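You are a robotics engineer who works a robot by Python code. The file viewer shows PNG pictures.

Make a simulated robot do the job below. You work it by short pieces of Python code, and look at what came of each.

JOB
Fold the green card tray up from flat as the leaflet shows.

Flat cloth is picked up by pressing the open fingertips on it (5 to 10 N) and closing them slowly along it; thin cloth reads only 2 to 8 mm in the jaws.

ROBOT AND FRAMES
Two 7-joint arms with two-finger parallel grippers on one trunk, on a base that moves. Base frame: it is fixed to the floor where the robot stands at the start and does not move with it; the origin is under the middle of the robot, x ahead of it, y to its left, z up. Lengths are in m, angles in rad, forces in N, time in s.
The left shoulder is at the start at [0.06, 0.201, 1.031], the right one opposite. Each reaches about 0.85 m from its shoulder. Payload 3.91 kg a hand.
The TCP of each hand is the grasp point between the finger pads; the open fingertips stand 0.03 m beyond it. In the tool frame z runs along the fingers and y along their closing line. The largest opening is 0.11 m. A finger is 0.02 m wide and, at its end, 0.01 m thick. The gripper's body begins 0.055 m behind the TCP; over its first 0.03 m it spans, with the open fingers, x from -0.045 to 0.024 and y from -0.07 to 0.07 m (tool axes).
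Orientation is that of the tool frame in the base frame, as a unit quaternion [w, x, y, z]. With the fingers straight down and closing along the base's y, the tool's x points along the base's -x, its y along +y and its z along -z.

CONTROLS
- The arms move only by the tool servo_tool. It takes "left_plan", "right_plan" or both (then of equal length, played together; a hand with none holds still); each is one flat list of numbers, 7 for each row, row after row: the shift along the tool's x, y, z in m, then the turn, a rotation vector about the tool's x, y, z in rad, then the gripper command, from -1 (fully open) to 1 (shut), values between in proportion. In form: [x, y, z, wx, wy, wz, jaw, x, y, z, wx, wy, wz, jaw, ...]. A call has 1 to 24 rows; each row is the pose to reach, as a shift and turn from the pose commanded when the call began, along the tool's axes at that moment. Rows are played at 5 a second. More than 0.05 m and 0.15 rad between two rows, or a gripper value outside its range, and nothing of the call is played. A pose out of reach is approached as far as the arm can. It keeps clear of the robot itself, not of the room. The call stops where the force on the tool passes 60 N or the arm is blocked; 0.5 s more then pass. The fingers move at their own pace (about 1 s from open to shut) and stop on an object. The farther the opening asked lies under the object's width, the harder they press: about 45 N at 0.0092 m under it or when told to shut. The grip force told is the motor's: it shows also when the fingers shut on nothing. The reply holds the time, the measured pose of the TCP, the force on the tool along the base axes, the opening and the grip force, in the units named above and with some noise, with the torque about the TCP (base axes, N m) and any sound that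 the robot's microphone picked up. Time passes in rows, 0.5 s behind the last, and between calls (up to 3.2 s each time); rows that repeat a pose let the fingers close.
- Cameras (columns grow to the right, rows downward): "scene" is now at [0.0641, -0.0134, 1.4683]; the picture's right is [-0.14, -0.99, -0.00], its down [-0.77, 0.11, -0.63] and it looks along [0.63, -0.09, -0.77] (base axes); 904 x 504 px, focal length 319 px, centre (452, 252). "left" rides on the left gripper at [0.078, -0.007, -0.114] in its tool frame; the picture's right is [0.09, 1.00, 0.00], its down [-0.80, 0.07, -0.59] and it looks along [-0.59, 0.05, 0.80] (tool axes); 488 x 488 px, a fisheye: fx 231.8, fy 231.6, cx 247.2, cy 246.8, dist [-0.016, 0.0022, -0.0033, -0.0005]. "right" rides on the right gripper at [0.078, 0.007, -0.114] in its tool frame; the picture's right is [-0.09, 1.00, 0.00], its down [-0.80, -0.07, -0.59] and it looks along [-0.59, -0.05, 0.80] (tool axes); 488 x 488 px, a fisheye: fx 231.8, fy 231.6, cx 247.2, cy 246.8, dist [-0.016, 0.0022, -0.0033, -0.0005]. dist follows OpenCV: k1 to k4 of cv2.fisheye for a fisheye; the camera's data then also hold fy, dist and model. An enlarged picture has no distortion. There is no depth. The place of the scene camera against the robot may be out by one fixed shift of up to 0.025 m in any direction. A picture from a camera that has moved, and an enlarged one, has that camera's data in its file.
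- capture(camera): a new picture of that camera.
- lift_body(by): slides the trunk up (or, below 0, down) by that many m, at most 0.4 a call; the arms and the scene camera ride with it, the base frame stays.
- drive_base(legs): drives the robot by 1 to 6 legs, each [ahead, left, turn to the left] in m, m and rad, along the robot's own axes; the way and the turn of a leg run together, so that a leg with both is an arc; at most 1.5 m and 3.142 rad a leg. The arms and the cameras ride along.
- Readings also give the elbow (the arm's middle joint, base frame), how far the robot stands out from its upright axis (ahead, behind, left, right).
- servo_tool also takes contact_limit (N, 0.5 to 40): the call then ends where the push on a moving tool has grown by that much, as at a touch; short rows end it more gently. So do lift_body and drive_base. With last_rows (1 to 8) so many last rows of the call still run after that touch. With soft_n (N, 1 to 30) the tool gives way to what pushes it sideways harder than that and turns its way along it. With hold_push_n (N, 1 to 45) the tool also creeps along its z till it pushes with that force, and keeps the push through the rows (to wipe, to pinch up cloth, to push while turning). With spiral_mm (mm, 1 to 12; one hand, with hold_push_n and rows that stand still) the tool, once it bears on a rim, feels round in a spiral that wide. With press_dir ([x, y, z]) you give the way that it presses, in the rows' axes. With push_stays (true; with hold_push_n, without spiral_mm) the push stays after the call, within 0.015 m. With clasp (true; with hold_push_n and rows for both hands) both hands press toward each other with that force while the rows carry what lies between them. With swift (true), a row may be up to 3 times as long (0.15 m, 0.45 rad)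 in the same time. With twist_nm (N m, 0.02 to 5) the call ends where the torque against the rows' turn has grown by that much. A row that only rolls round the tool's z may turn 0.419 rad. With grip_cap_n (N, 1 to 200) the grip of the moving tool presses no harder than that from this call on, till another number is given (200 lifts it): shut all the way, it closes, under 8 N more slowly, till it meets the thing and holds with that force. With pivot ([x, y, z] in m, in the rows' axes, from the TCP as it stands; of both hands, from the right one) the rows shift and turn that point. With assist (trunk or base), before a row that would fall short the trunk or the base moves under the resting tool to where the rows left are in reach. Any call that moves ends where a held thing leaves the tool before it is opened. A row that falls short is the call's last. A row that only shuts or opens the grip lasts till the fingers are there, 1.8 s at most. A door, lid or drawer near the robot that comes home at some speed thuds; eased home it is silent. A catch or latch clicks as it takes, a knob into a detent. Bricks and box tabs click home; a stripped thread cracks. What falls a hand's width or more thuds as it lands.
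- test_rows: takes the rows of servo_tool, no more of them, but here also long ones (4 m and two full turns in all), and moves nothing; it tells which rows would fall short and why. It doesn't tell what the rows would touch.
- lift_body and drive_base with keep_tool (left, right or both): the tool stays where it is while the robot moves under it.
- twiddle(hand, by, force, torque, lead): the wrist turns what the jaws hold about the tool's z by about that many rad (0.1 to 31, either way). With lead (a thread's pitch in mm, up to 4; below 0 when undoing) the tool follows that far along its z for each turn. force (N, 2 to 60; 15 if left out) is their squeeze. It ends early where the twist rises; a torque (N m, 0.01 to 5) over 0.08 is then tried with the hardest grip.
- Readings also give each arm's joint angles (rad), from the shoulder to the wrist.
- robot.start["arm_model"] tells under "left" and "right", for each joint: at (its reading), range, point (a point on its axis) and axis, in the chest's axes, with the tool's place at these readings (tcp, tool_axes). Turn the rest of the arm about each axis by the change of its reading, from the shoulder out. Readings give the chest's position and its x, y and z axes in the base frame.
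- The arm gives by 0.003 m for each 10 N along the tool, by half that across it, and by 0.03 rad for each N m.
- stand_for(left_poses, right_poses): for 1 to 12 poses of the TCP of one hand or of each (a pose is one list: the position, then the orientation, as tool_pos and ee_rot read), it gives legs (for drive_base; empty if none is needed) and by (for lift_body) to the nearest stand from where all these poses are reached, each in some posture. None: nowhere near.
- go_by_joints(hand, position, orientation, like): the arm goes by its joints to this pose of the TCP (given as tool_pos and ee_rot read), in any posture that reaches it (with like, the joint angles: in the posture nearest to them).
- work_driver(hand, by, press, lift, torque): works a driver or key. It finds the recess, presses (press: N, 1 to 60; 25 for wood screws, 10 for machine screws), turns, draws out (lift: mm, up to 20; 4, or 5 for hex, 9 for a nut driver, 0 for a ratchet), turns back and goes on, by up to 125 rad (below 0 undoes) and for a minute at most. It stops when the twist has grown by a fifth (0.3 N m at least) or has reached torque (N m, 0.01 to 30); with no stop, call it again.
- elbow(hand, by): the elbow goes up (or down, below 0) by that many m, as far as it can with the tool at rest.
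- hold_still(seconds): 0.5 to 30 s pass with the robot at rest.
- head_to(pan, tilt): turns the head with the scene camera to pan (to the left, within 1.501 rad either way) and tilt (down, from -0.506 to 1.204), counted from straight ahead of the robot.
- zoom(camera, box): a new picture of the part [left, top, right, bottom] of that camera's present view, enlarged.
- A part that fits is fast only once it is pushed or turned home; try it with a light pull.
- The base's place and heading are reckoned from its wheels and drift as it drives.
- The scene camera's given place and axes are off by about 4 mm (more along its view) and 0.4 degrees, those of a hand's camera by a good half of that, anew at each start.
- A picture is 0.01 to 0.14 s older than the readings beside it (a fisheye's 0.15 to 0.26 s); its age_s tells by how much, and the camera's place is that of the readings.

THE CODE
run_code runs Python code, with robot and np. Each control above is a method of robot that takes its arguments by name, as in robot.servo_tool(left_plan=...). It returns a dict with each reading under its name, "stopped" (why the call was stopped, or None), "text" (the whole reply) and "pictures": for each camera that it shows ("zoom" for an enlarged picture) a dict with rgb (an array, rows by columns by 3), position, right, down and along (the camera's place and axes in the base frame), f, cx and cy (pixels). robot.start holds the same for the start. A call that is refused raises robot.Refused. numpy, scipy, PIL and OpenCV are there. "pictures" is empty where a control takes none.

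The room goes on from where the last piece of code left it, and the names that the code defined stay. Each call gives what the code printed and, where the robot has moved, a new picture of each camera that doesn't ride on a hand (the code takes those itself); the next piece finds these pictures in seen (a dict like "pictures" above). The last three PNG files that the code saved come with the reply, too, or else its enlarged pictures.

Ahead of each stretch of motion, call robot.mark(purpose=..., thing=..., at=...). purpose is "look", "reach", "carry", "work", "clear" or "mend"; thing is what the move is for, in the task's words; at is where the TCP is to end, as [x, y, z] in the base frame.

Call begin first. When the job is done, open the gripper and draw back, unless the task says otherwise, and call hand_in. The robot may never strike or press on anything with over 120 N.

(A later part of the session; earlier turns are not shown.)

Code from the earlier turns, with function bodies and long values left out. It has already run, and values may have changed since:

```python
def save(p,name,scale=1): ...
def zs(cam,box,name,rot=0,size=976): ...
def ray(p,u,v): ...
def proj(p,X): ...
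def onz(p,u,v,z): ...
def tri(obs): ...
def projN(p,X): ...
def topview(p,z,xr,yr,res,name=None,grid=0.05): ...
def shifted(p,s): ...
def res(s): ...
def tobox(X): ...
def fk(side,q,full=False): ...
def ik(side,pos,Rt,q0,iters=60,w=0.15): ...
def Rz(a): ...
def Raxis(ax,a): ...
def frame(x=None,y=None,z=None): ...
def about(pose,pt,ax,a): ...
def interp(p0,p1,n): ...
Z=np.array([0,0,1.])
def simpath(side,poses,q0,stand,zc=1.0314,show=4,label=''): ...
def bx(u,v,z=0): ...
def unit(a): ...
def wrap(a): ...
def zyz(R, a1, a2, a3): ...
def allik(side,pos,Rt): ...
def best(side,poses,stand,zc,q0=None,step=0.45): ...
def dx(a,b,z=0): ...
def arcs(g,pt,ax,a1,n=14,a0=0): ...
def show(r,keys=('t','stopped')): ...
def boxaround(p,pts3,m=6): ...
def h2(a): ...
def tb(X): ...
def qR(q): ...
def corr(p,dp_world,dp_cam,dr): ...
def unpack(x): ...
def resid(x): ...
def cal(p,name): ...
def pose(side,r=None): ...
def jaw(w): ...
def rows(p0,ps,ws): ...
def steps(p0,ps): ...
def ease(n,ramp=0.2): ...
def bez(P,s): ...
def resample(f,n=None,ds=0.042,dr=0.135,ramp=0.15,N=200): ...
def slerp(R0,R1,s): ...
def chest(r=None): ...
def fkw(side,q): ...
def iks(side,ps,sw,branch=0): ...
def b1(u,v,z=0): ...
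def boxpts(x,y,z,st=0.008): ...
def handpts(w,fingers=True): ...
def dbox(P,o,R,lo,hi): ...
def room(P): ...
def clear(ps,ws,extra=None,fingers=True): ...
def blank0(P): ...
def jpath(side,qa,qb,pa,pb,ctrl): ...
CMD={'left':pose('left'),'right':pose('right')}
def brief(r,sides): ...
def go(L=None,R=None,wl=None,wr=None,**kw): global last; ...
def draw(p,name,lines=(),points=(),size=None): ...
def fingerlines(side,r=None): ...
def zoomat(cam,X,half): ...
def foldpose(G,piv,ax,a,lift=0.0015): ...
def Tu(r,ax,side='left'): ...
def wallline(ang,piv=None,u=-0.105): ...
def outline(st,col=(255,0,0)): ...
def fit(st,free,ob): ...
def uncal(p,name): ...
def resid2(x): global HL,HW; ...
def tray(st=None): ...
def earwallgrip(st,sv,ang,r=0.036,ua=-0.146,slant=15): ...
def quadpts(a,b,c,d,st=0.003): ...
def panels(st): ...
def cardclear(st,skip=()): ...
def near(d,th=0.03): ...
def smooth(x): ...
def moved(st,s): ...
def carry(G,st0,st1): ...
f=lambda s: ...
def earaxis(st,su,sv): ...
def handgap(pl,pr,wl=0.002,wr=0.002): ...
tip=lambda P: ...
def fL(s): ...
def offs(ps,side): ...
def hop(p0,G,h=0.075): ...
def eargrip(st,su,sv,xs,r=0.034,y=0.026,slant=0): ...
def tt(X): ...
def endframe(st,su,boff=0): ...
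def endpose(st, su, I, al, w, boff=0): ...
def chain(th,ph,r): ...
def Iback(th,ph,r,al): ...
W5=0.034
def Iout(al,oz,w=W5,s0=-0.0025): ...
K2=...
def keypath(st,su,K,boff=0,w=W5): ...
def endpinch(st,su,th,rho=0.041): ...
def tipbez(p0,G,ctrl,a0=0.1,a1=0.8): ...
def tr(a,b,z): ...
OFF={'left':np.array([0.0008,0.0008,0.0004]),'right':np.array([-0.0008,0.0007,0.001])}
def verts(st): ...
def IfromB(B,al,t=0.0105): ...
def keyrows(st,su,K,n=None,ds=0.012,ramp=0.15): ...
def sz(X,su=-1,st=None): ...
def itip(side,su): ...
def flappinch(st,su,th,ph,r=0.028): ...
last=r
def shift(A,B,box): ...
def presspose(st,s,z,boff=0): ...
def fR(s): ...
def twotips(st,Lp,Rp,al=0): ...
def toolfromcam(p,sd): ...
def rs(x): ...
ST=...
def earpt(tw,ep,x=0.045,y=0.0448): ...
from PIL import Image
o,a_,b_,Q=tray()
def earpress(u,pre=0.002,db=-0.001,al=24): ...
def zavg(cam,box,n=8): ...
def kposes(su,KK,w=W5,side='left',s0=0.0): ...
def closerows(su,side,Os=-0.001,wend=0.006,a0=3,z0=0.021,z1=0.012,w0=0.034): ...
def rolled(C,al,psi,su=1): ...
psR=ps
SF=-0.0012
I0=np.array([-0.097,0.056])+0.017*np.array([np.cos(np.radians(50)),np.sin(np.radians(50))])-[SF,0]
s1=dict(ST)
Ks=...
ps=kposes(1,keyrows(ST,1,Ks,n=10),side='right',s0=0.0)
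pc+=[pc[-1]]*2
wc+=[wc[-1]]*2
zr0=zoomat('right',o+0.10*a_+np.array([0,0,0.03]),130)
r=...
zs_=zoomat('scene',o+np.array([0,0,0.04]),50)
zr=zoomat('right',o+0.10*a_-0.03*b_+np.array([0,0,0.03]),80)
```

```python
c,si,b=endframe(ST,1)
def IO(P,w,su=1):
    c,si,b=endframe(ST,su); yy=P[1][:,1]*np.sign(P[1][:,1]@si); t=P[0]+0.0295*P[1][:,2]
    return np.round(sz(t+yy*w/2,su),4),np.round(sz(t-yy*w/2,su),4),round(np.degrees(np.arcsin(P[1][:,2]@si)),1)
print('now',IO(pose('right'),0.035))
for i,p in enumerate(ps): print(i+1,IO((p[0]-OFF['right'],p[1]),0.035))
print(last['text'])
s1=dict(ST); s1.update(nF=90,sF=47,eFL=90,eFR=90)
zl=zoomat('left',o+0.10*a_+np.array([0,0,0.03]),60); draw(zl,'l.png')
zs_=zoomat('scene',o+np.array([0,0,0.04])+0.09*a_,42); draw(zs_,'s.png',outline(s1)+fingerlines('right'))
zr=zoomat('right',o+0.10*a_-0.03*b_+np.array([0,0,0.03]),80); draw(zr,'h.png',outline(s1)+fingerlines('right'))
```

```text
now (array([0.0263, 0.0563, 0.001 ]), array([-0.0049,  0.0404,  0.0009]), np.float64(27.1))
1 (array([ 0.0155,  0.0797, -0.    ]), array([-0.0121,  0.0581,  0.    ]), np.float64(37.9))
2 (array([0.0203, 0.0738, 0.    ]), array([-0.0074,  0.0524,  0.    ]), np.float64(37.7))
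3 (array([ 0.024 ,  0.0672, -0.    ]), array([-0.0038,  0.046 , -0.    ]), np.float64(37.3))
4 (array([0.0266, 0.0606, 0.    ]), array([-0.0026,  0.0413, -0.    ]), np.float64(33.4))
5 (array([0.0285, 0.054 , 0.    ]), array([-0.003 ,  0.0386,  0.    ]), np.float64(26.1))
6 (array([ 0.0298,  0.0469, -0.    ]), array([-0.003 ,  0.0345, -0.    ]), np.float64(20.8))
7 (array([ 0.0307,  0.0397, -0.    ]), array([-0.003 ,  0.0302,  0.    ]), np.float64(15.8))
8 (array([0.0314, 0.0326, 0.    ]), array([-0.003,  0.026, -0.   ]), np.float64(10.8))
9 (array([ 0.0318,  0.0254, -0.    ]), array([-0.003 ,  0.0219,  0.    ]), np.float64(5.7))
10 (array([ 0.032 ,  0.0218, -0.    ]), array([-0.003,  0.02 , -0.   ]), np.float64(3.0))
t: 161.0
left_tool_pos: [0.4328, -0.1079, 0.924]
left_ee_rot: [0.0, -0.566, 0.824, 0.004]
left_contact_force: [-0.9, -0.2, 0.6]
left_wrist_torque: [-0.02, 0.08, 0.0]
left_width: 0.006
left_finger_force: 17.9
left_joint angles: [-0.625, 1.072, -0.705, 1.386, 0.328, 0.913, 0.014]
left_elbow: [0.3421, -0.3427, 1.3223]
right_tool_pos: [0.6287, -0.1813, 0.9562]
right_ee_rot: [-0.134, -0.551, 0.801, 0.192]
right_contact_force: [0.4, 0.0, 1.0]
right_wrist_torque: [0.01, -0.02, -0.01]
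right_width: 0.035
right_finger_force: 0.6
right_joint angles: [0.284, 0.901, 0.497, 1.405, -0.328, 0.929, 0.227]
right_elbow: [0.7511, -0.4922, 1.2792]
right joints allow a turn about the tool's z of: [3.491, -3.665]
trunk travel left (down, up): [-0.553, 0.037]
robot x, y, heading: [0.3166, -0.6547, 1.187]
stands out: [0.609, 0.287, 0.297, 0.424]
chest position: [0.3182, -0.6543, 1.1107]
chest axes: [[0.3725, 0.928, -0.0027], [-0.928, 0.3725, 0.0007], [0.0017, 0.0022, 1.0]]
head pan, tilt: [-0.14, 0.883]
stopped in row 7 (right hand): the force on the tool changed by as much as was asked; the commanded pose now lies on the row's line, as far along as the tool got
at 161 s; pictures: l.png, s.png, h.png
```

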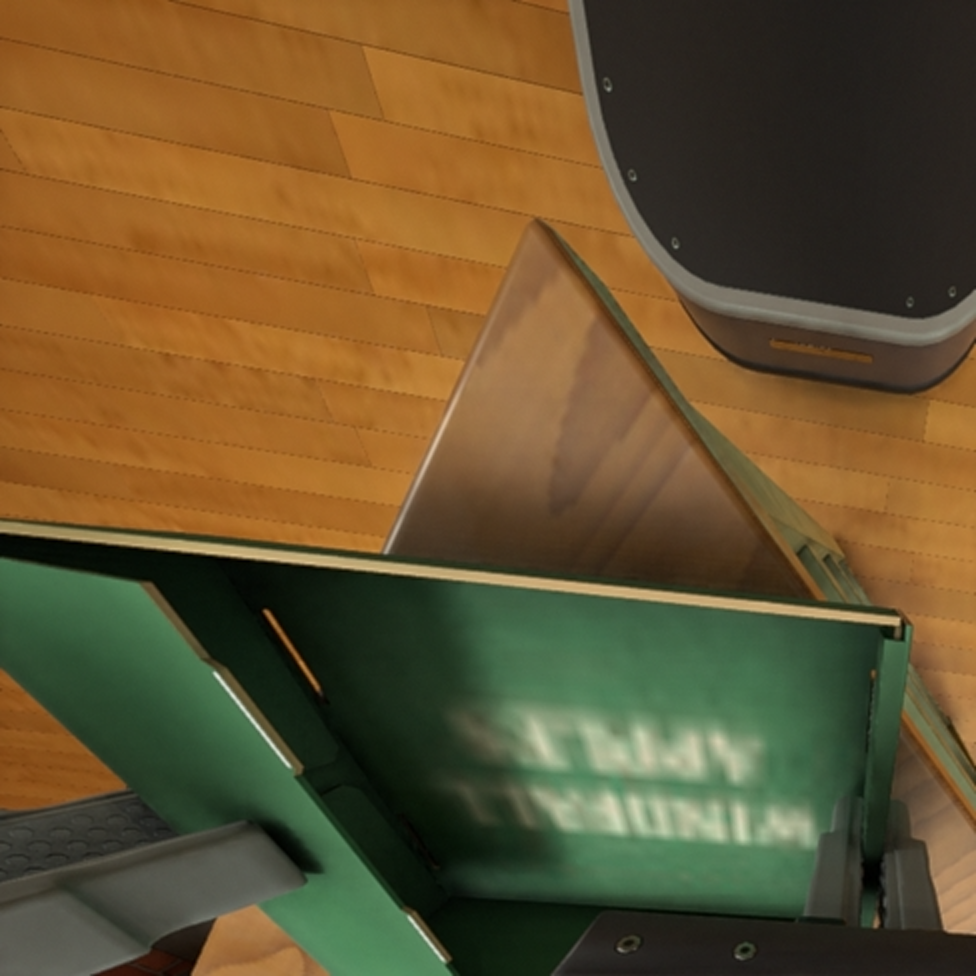

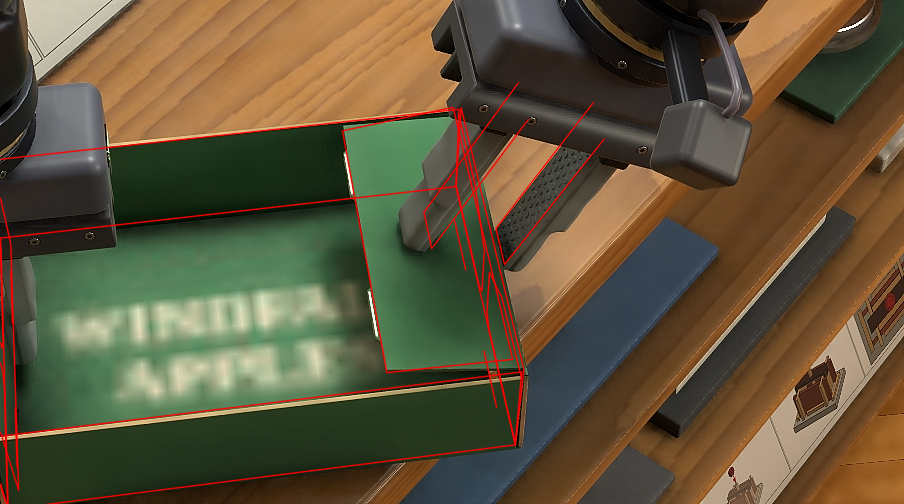

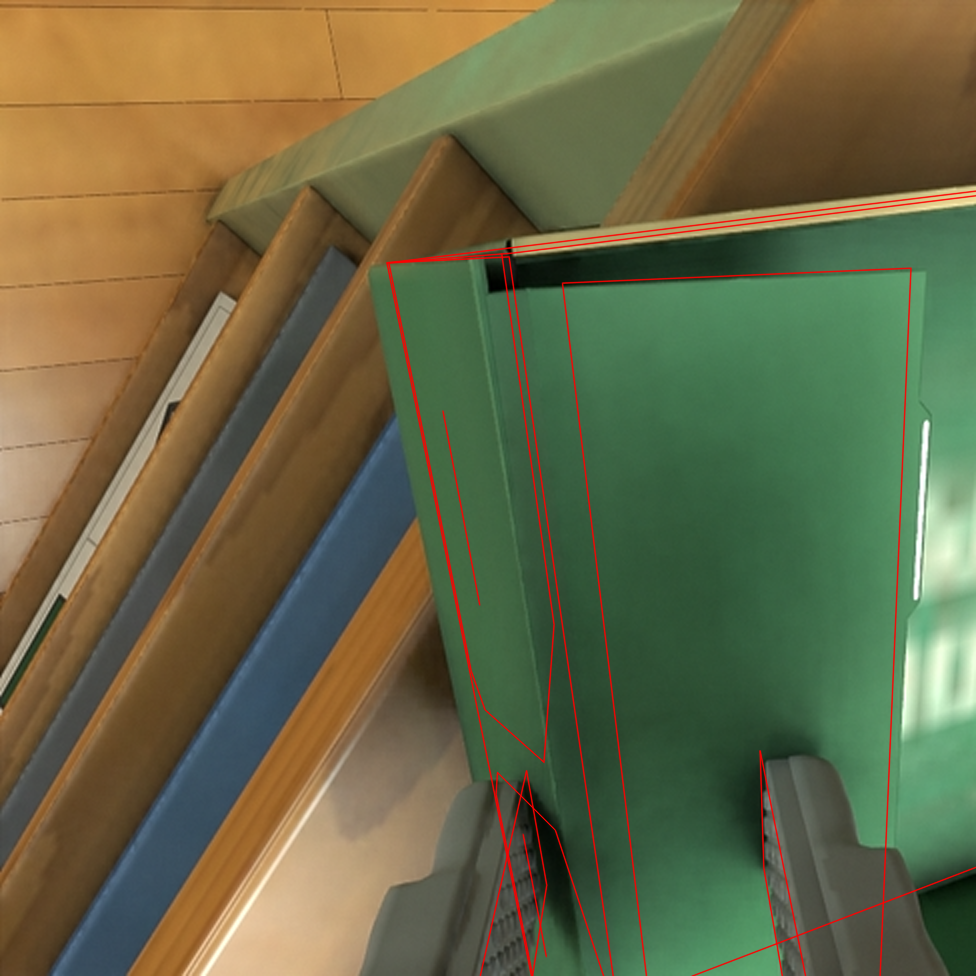

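```python
In=IO((CMD['right'][0]-OFF['right'],CMD['right'][1]),W5)
Ks=[(In[0][:2]+[0.002,0],In[2])]+[(k[0],k[1]) for k in K2[3:]]
ps=kposes(1,keyrows(ST,1,Ks,n=6),side='right',s0=-0.0024)
pc,wc=closerows(1,'right',Os=-0.0038); pc+=[pc[-1]]*2; wc+=[wc[-1]]*2
print(steps(CMD['right'],ps),steps(ps[-1],pc),near(clear(ps,W5),0.05),min(handgap(CMD['left'],p,0.008,W5) for p in ps+pc))
robot.mark(purpose='work',thing='right inner flap of the green card tray',at=[float(x) for x in pc[-1][0]])
r=go(R=ps,wr=0.0352,contact_limit=14)
print(r['left_contact_force'],sz(itip('right',1),1))
zr0=zoomat('right',o+0.10*a_+np.array([0,0,0.03]),130); draw(zr0,'h0.png')
if r['stopped'] is None and np.linalg.norm(r['right_contact_force'])<7:
    r=go(R=pc,wr=wc)
    print(r['left_contact_force'],sz(itip('right',1),1))
zs_=zoomat('scene',o+np.array([0,0,0.04]),50); draw(zs_,'s0.png')
zr=zoomat('right',o+0.10*a_-0.03*b_+np.array([0,0,0.03]),80); draw(zr,'h.png')
```

```text
(np.float64(0.005302619150814729), 0.08074876040214779) (np.float64(0.002299404696471006), 0.007479982508547134) {'table': (0.0224, 5)} 0.058196883811245874
t 162.7 stopped: None
  right pos [ 0.6144 -0.1786  0.9328] err(mm) [-1.5 -1.5  0.3] rot err 0.004 F [0.5, -1.0, 1.5] T [-0.02, 0.05, 0.04] w 0.0350 grip 0.7 q [-0.061, 0.935, 0.223, 1.377, -0.581, 0.988, 0.545] 
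  >> right joints allow a turn about the tool's z of: [3.491, -3.84]
[-0.3, -0.4, 1.0] [ 0.0305  0.0226 -0.0015]
t 164.9 stopped: None
  right pos [ 0.6252 -0.1809  0.926 ] err(mm) [-0.1 -0.2  2.4] rot err 0.004 F [2.5, -2.2, 6.0] T [-0.04, -0.08, -0.02] w 0.0065 grip 5.7 q [-0.073, 0.948, 0.192, 1.372, -0.607, 0.998, 0.553] 
  >> right joints allow a turn about the tool's z of: [3.491, -3.84] | heard: click, click
[-3.1, 0.5, 0.3] [0.0039 0.0149 0.    ]
at 165 s; pictures: scene, h0.png, s0.png, h.png
```

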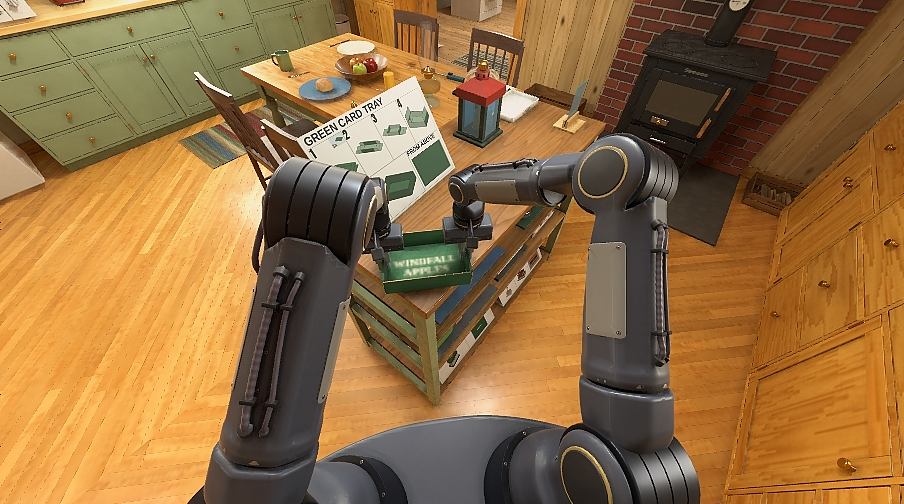

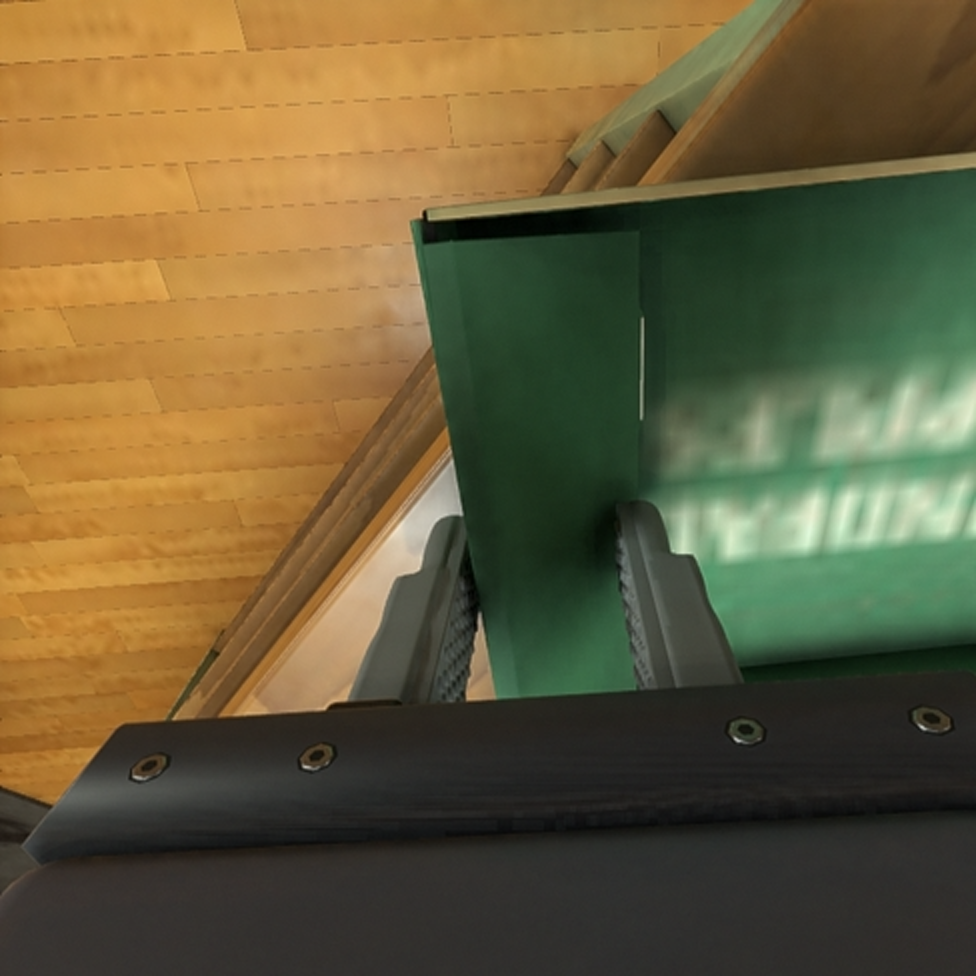

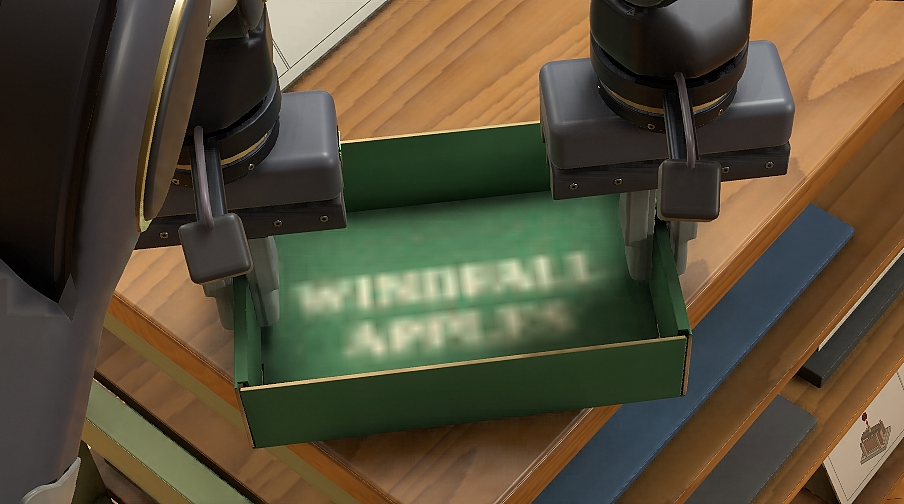

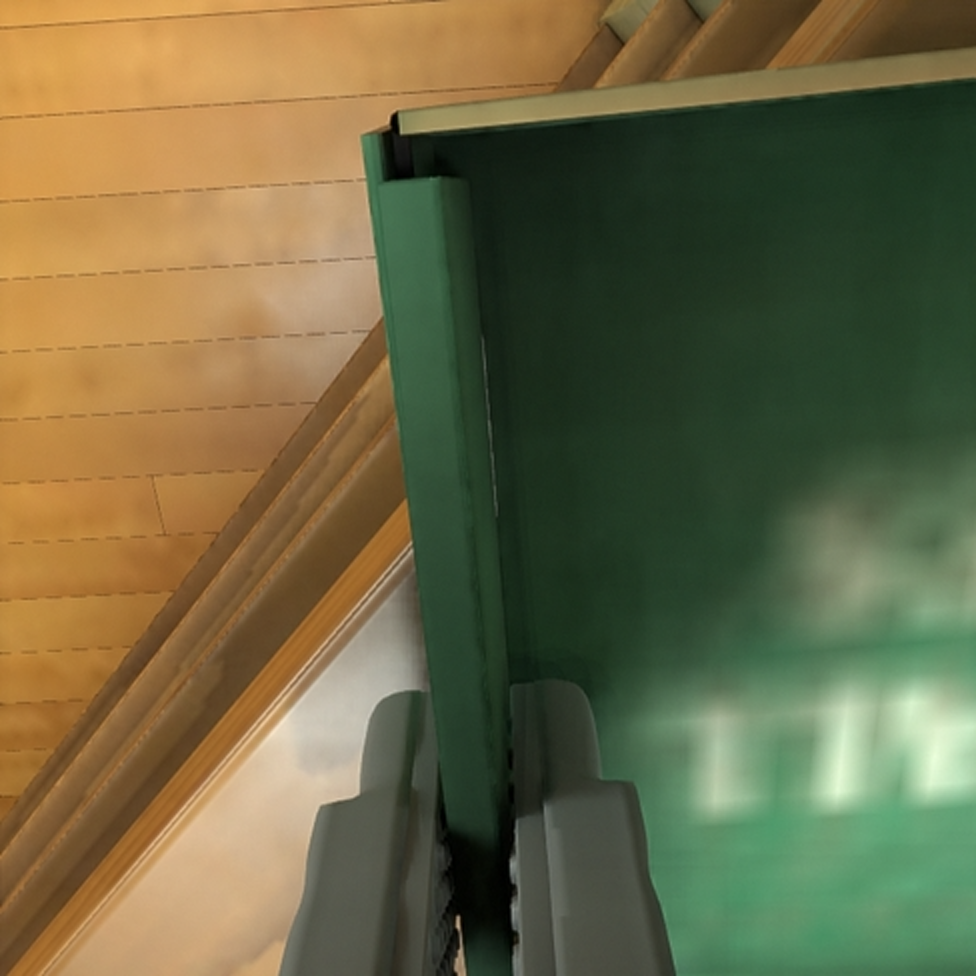

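```python
p0,R0=CMD['right']
robot.mark(purpose='clear',thing='right end of the green card tray',at=[float(x) for x in p0+Z*0.075])
ps=[(p0,R0),(p0+Z*0.008,R0),(p0+Z*0.028,R0)]
r=go(R=ps,wr=[0.036,0.05,0.05])
print(r['left_contact_force'])
zs_=zoomat('scene',o+np.array([0,0,0.04]),50); draw(zs_,'s0.png')
zr=zoomat('right',o+0.10*a_-0.0*b_+np.array([0,0,0.02]),100); draw(zr,'h.png')
zl=zoomat('left',o+0.10*a_+np.array([0,0,0.02]),50); draw(zl,'l.png')
print(tb(o),b1(0,0,0),tb(CMD['left'][0]))
```

```text
t 167.9 stopped: None
  right pos [ 0.6232 -0.1823  0.9501] err(mm) [-2.1 -1.6 -1.5] rot err 0.004 F [-0.1, 0.5, -0.3] T [-0.01, -0.01, -0.03] w 0.0499 grip 0.0 q [-0.089, 0.901, 0.201, 1.372, -0.59, 1.044, 0.546] 
  >> right joints allow a turn about the tool's z of: [3.316, -3.84]
[-0.7, -1.0, 3.1]
[-0.0316 -0.0236  0.    ] [ 0.548  -0.1102  0.8807] [-0.1052  0.0454  0.043 ]
at 168 s; pictures: scene, s0.png, h.png, l.png
```

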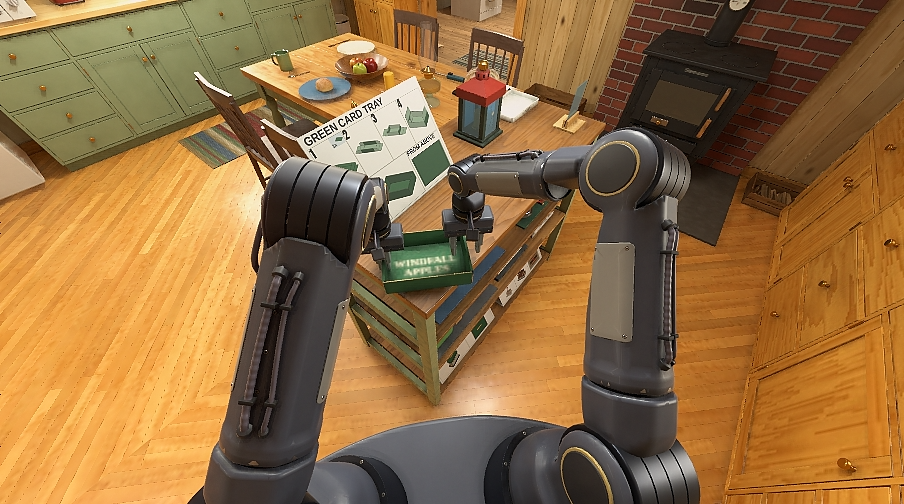

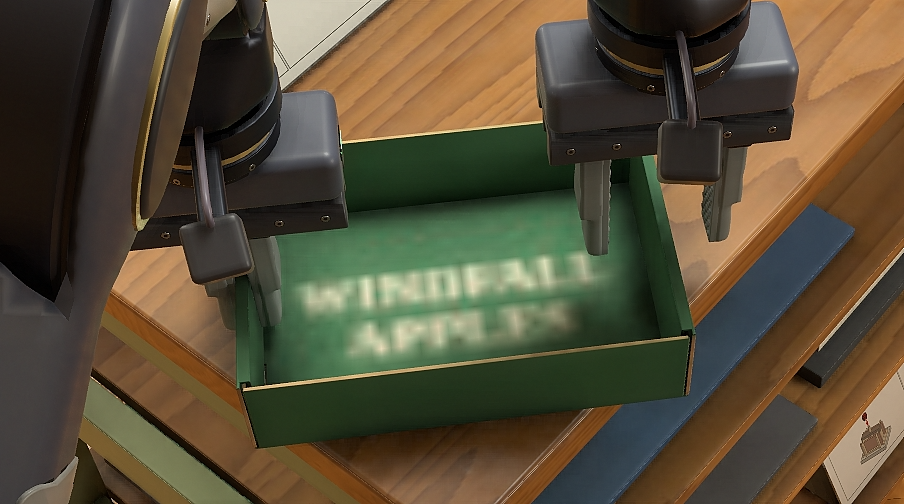

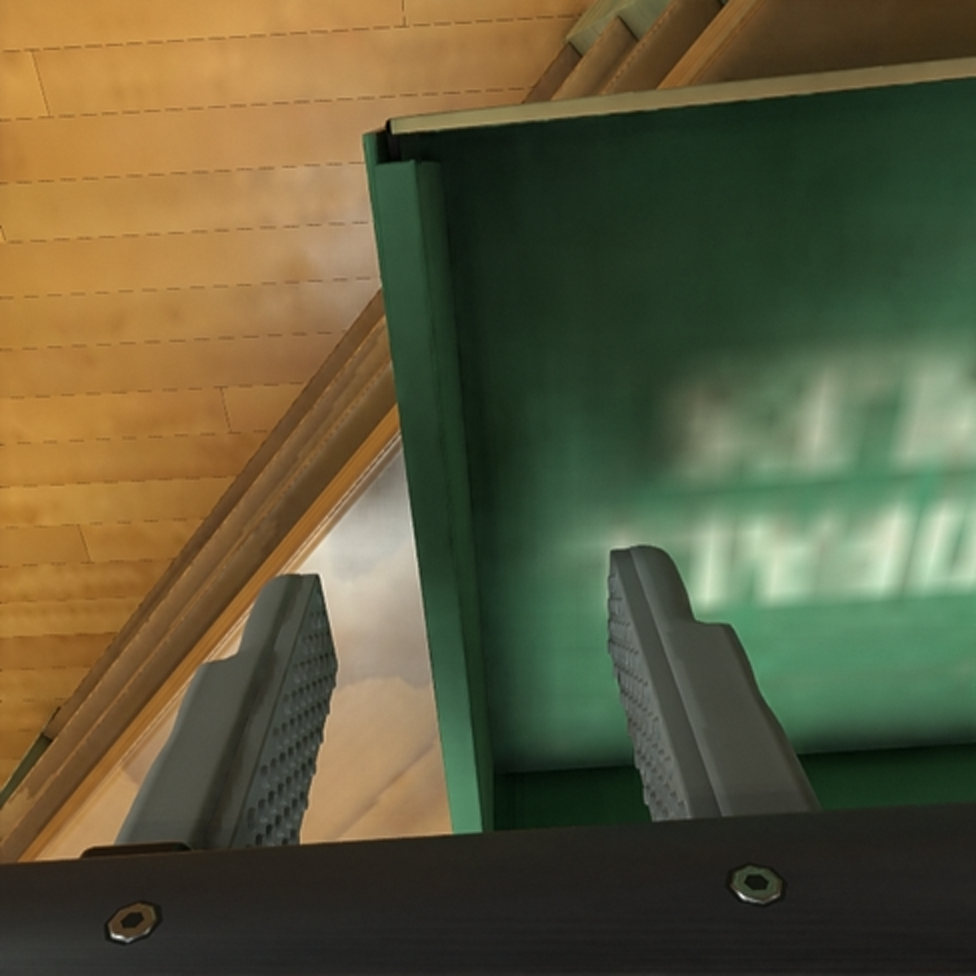

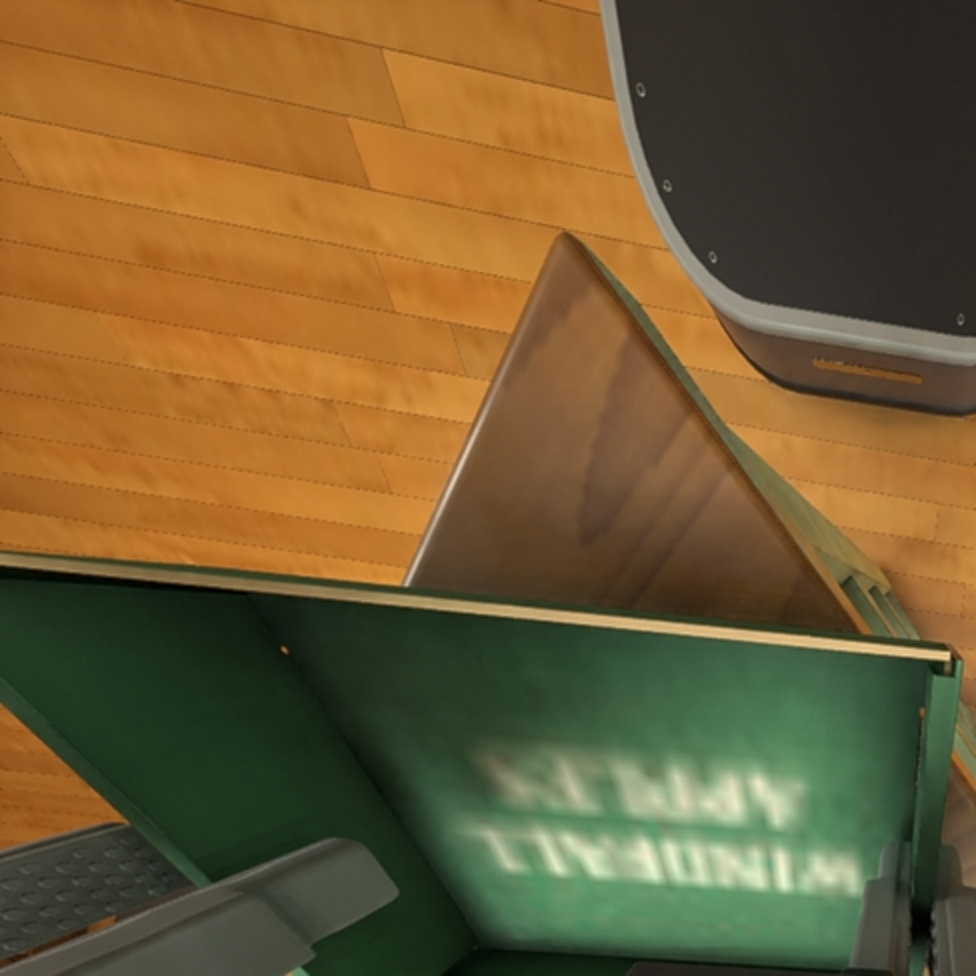

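```python
RB=np.array([0.3166,-0.6547,0]); ah=np.array([np.cos(1.187),np.sin(1.187),0]); lf=np.array([-np.sin(1.187),np.cos(1.187),0])
p0,R0=CMD['right']; pe=RB+0.43*ah-0.25*lf+Z*1.07
n=12
psR=[(bez([p0,p0+Z*0.10,pe],s),R0) for s in np.r_[ease(9,0.25),1,1,1]]
ST0=dict(ST); ST0['x']+=0.001; ST0['y']-=0.001; ST0.update(nF=90,sF=90,eFL=90,eFR=90)
ce=b1(0,0,0)
def stt(s):
    d=dict(ST0); d['x']+= (ce[0]-ST0['x'])*s; d['y']+=(ce[1]-ST0['y'])*s; d['yaw']+=(22.1-ST0['yaw'])*s; return d
G=CMD['left']; ss=np.r_[0,0,ease(10,0.25)]; up=[0.0005,0.0015]+[0.002]*8+[0.0015,0.0008]
psL=[(carry(G,ST0,stt(s))[0]+Z*h,carry(G,ST0,stt(s))[1]) for s,h in zip(ss,up)]
print(steps(CMD['left'],psL),steps(CMD['right'],psR),near(clear(psL,0.008),0.06),min(handgap(a,b,0.008,0.05) for a,b in zip(psL,psR)))
print([near(clear([p],0.08,cardclear(stt(s))),0.03) for p,s in zip(psR[:5],ss)])
t=robot.test_rows(left_plan=rows(CMD['left'],psL,0.0027),right_plan=rows(CMD['right'],psR,0.08))['text']; print(t[:500])
if 'every row is in reach' in t:
    robot.mark(purpose='carry',thing='green card tray',at=[float(x) for x in psL[-1][0]])
    r=go(L=psL,R=psR,wl=0.0027,wr=[0.05,0.05,0.05,0.07,0.09]+[0.11]*7)
    ST=stt(1); o,a_,b_,Q=tray()
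    zs_=zoomat('scene',o+np.array([0,0,0.04]),60); draw(zs_,'s.png',outline(ST))
```

```text
(np.float64(0.006593780600323682), 0.09125986648308024) (np.float64(0.04102710447306949), 0.0) {'table': (0.0155, 0)} 0.06619206354181452
[{}, {}, {}, {}, {}]
every row is in reach
t 170.7 stopped: None
  left pos [ 0.4529 -0.1476  0.925 ] err(mm) [-0.1  0.   0.5] rot err 0.007 F [0.1, 0.7, 1.2] T [-0.07, -0.02, 0.03] w 0.0060 grip 18.7 q [-0.798, 1.124, -0.846, 1.482, 0.518, 0.908, 0.702]
  right pos [ 0.708  -0.3494  1.0692] err(mm) [-1.4  0.2 -0.8] rot err 0.006 F [-0.3, 0.1, 0.1] T [0.01, -0.03, -0.01] w 0.1096 grip 0.1 q [0.134, 0.291, 0.209, 1.792, -0.461, 1.131, 0.258] 
  >> left joints allow a turn about the tool's z of: [4.712, -2.618] | right joints allow a turn about the tool's z of: [2.967, -3.84]
at 171 s; pictures: scene, s.png
```

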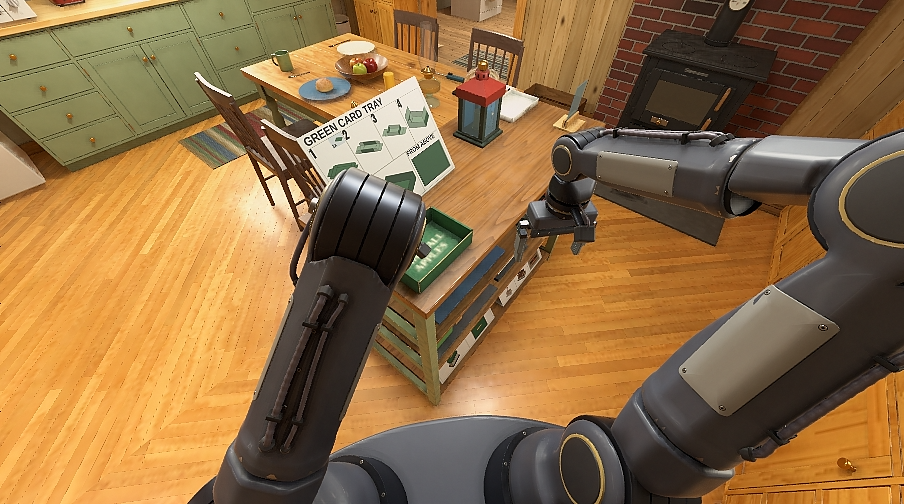

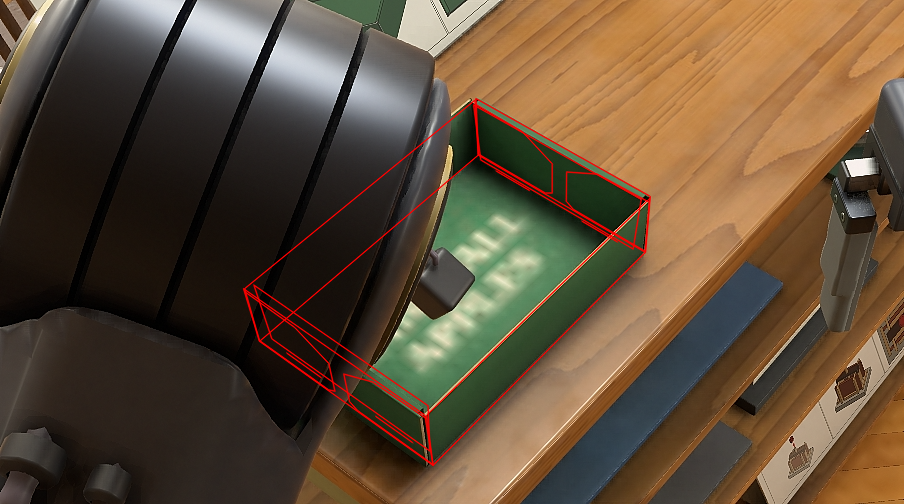

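```python
p0,R0=CMD['left']; pe=RB+0.42*ah+0.22*lf+Z*1.07
psL=[(p0,R0)]+[(bez([p0,p0+Z*0.12,p0+Z*0.13,pe],s),R0) for s in ease(11,0.25)]
ws=[0.036,0.045,0.05,0.05,0.065,0.085]+[0.11]*6
print(steps(CMD['left'],psL),near(clear(psL,ws),0.08),near(clear(psL,ws,cardclear(ST)),0.03))
t=robot.test_rows(left_plan=rows(CMD['left'],psL,ws))['text']; print(t[:300])
if 'every row is in reach' in t:
    robot.mark(purpose='clear',thing='green card tray',at=[float(x) for x in pe])
    r=go(L=psL,wl=ws)
    zs_=zoomat('scene',o+np.array([0,0,0.03]),45); draw(zs_,'s.png'); 
    zl=zoomat('left',o+np.array([0,0,0.03]),70); draw(zl,'l.png')
    zr=zoomat('right',o+np.array([0,0,0.03]),70); draw(zr,'h.png')
```

```text
(np.float64(0.04062153343618698), 0.0) {'table': (0.0158, 0)} {'table': (0.0158, 0), 'base': (0.0138, 0), 'eNL': (0.016, 0), 'eNR': (0.016, 0), 'nN': (0.0152, 0), 'fN': (0.0152, 0)}
every row is in reach
t 174.3 stopped: None
  left pos [ 0.2663 -0.1825  1.0698] err(mm) [-3.6  0.4 -0.2] rot err 0.009 F [-1.0, 0.2, 0.2] T [0.03, 0.04, 0.0] w 0.1099 grip 0.1 q [-1.009, 0.555, -1.222, 1.836, 0.199, 1.044, 0.522] 
  >> left joints allow a turn about the tool's z of: [4.014, -3.316]
at 174 s; pictures: scene, s.png, l.png, h.png
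```

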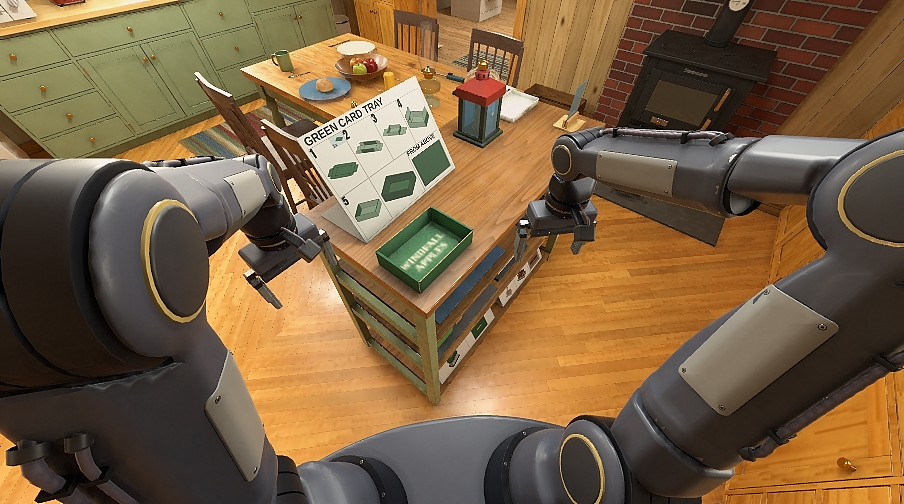

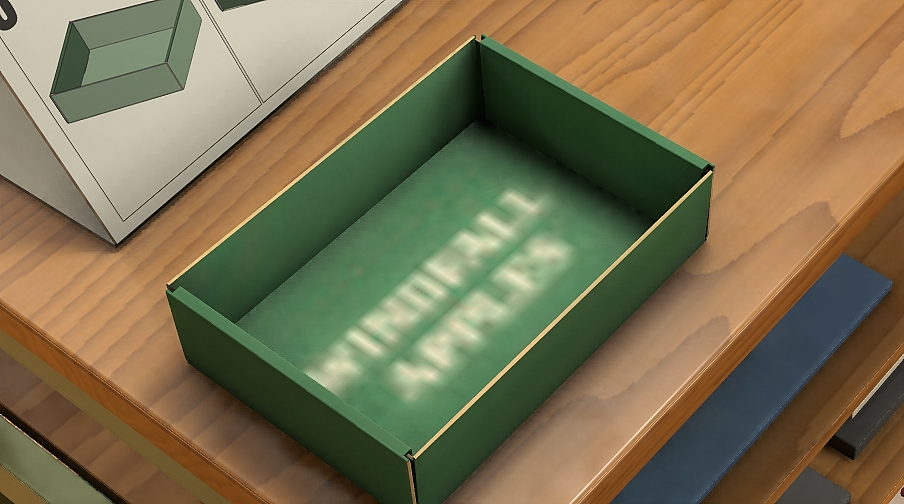

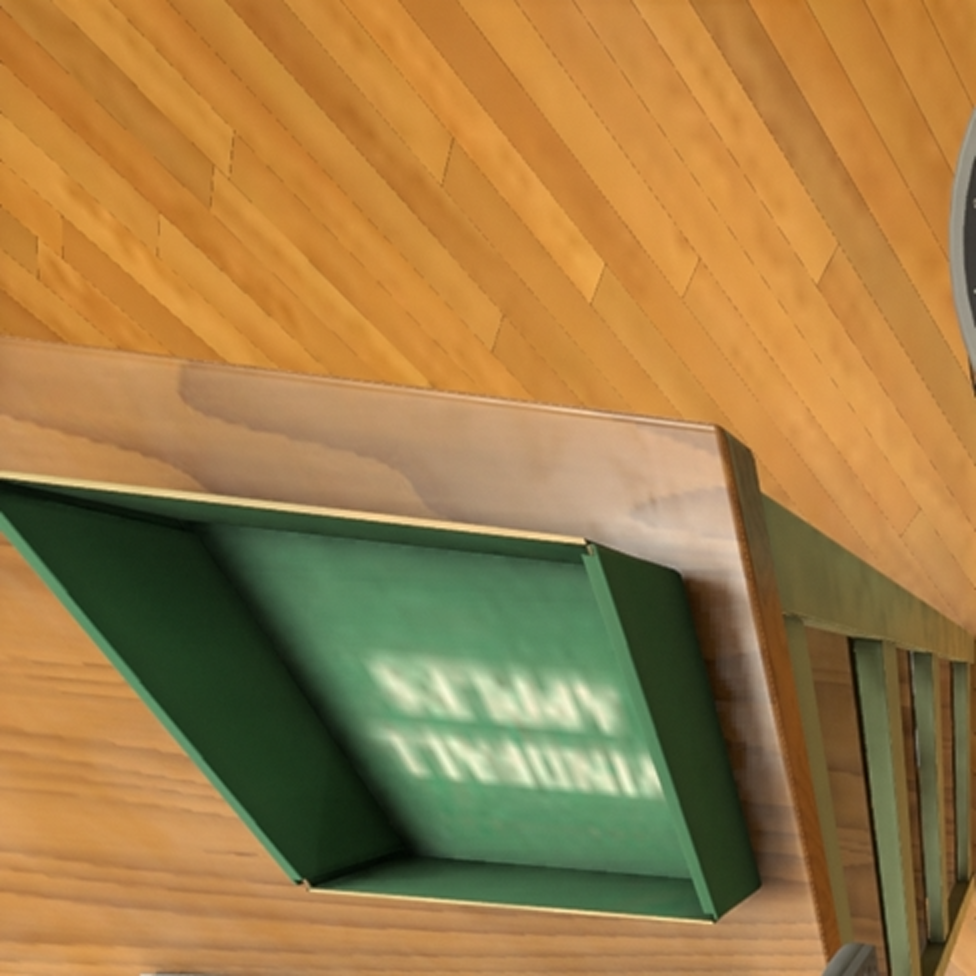

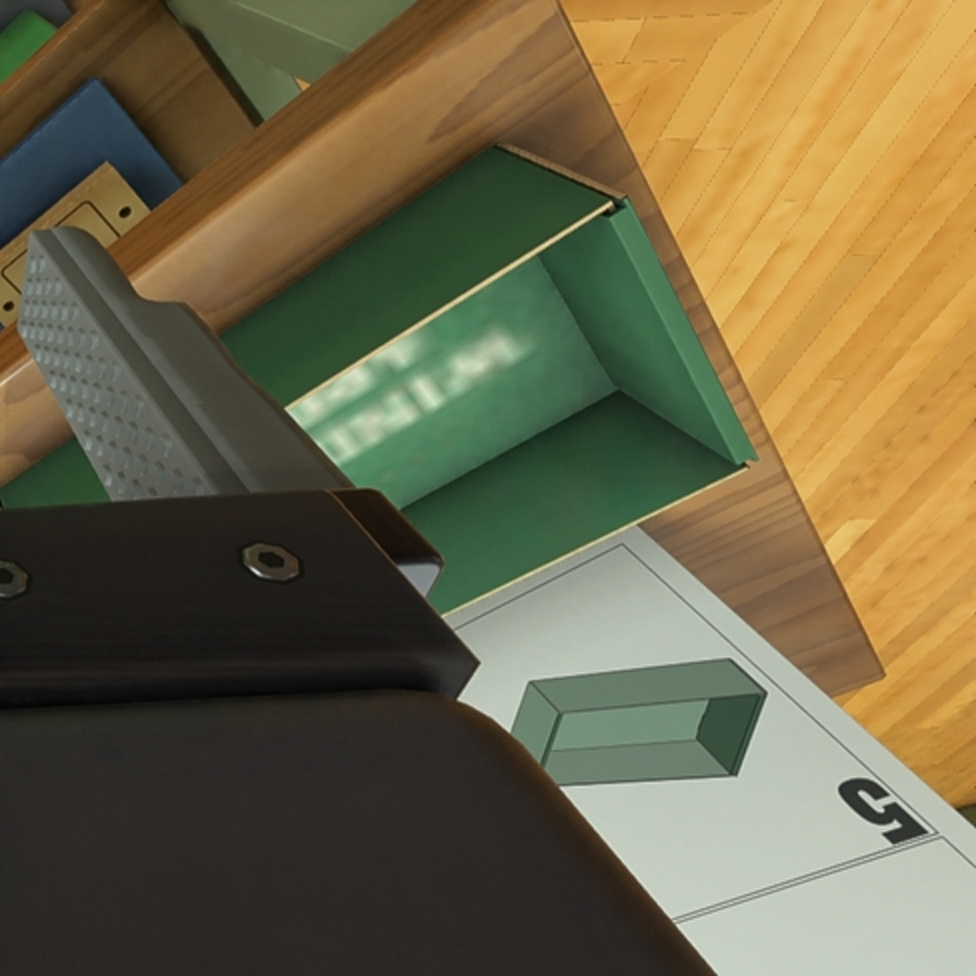

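```python
r=robot.hold_still(seconds=2); print([l for l in r['text'].split('\n') if 'heard' in l])
zs_=zoomat('scene',o+np.array([0,0,0.015]),52); draw(zs_,'s.png',outline(ST)); draw(zs_,'s0.png')
zz=robot.zoom(camera='scene',box=[230,70,530,240])['pictures']['zoom']; Image.fromarray(zz['rgb']).save('leaf.png')
```

```text
[]
at 176 s; pictures: scene, s.png, s0.png, leaf.png
```

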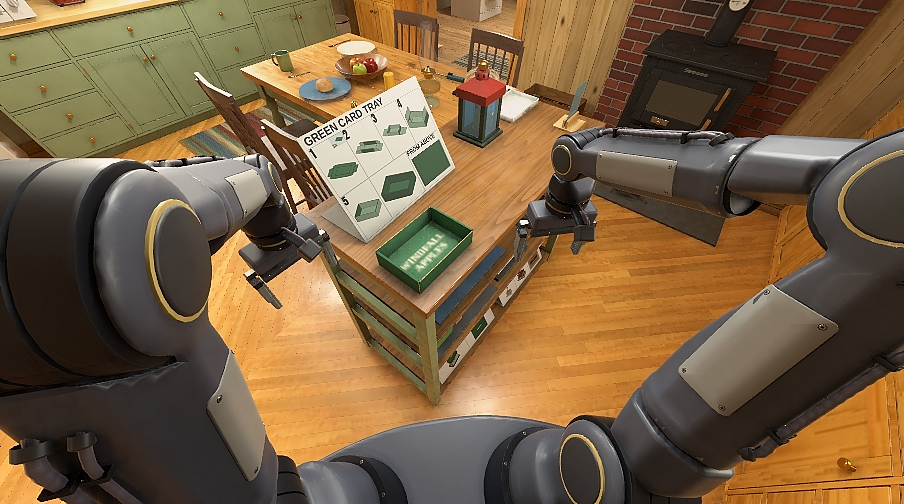

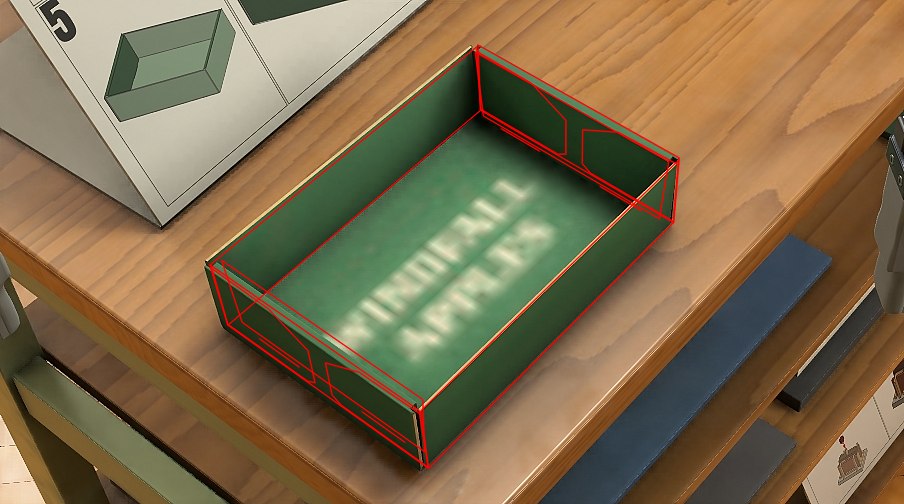

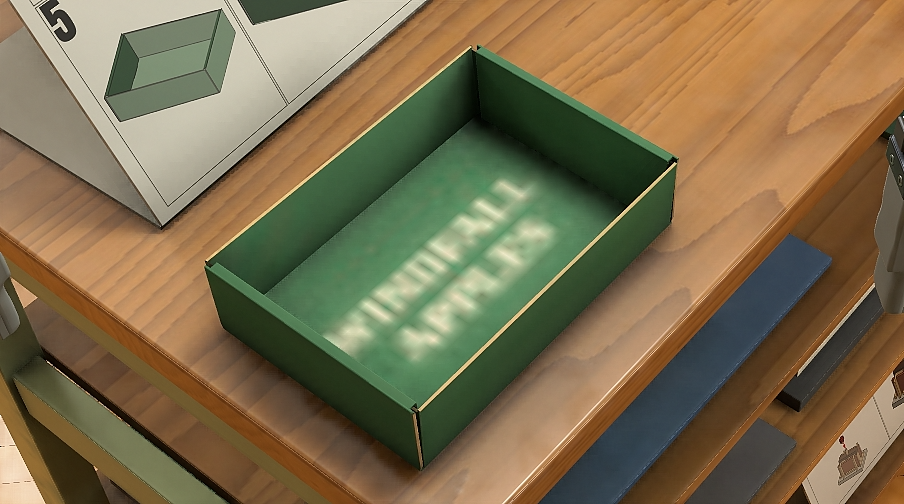

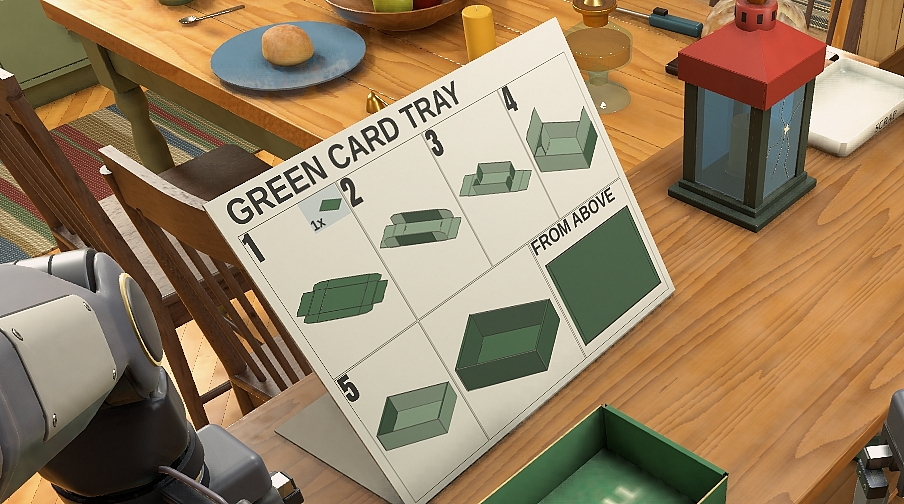

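Request:
hand_in()

```text
Handed in.
```

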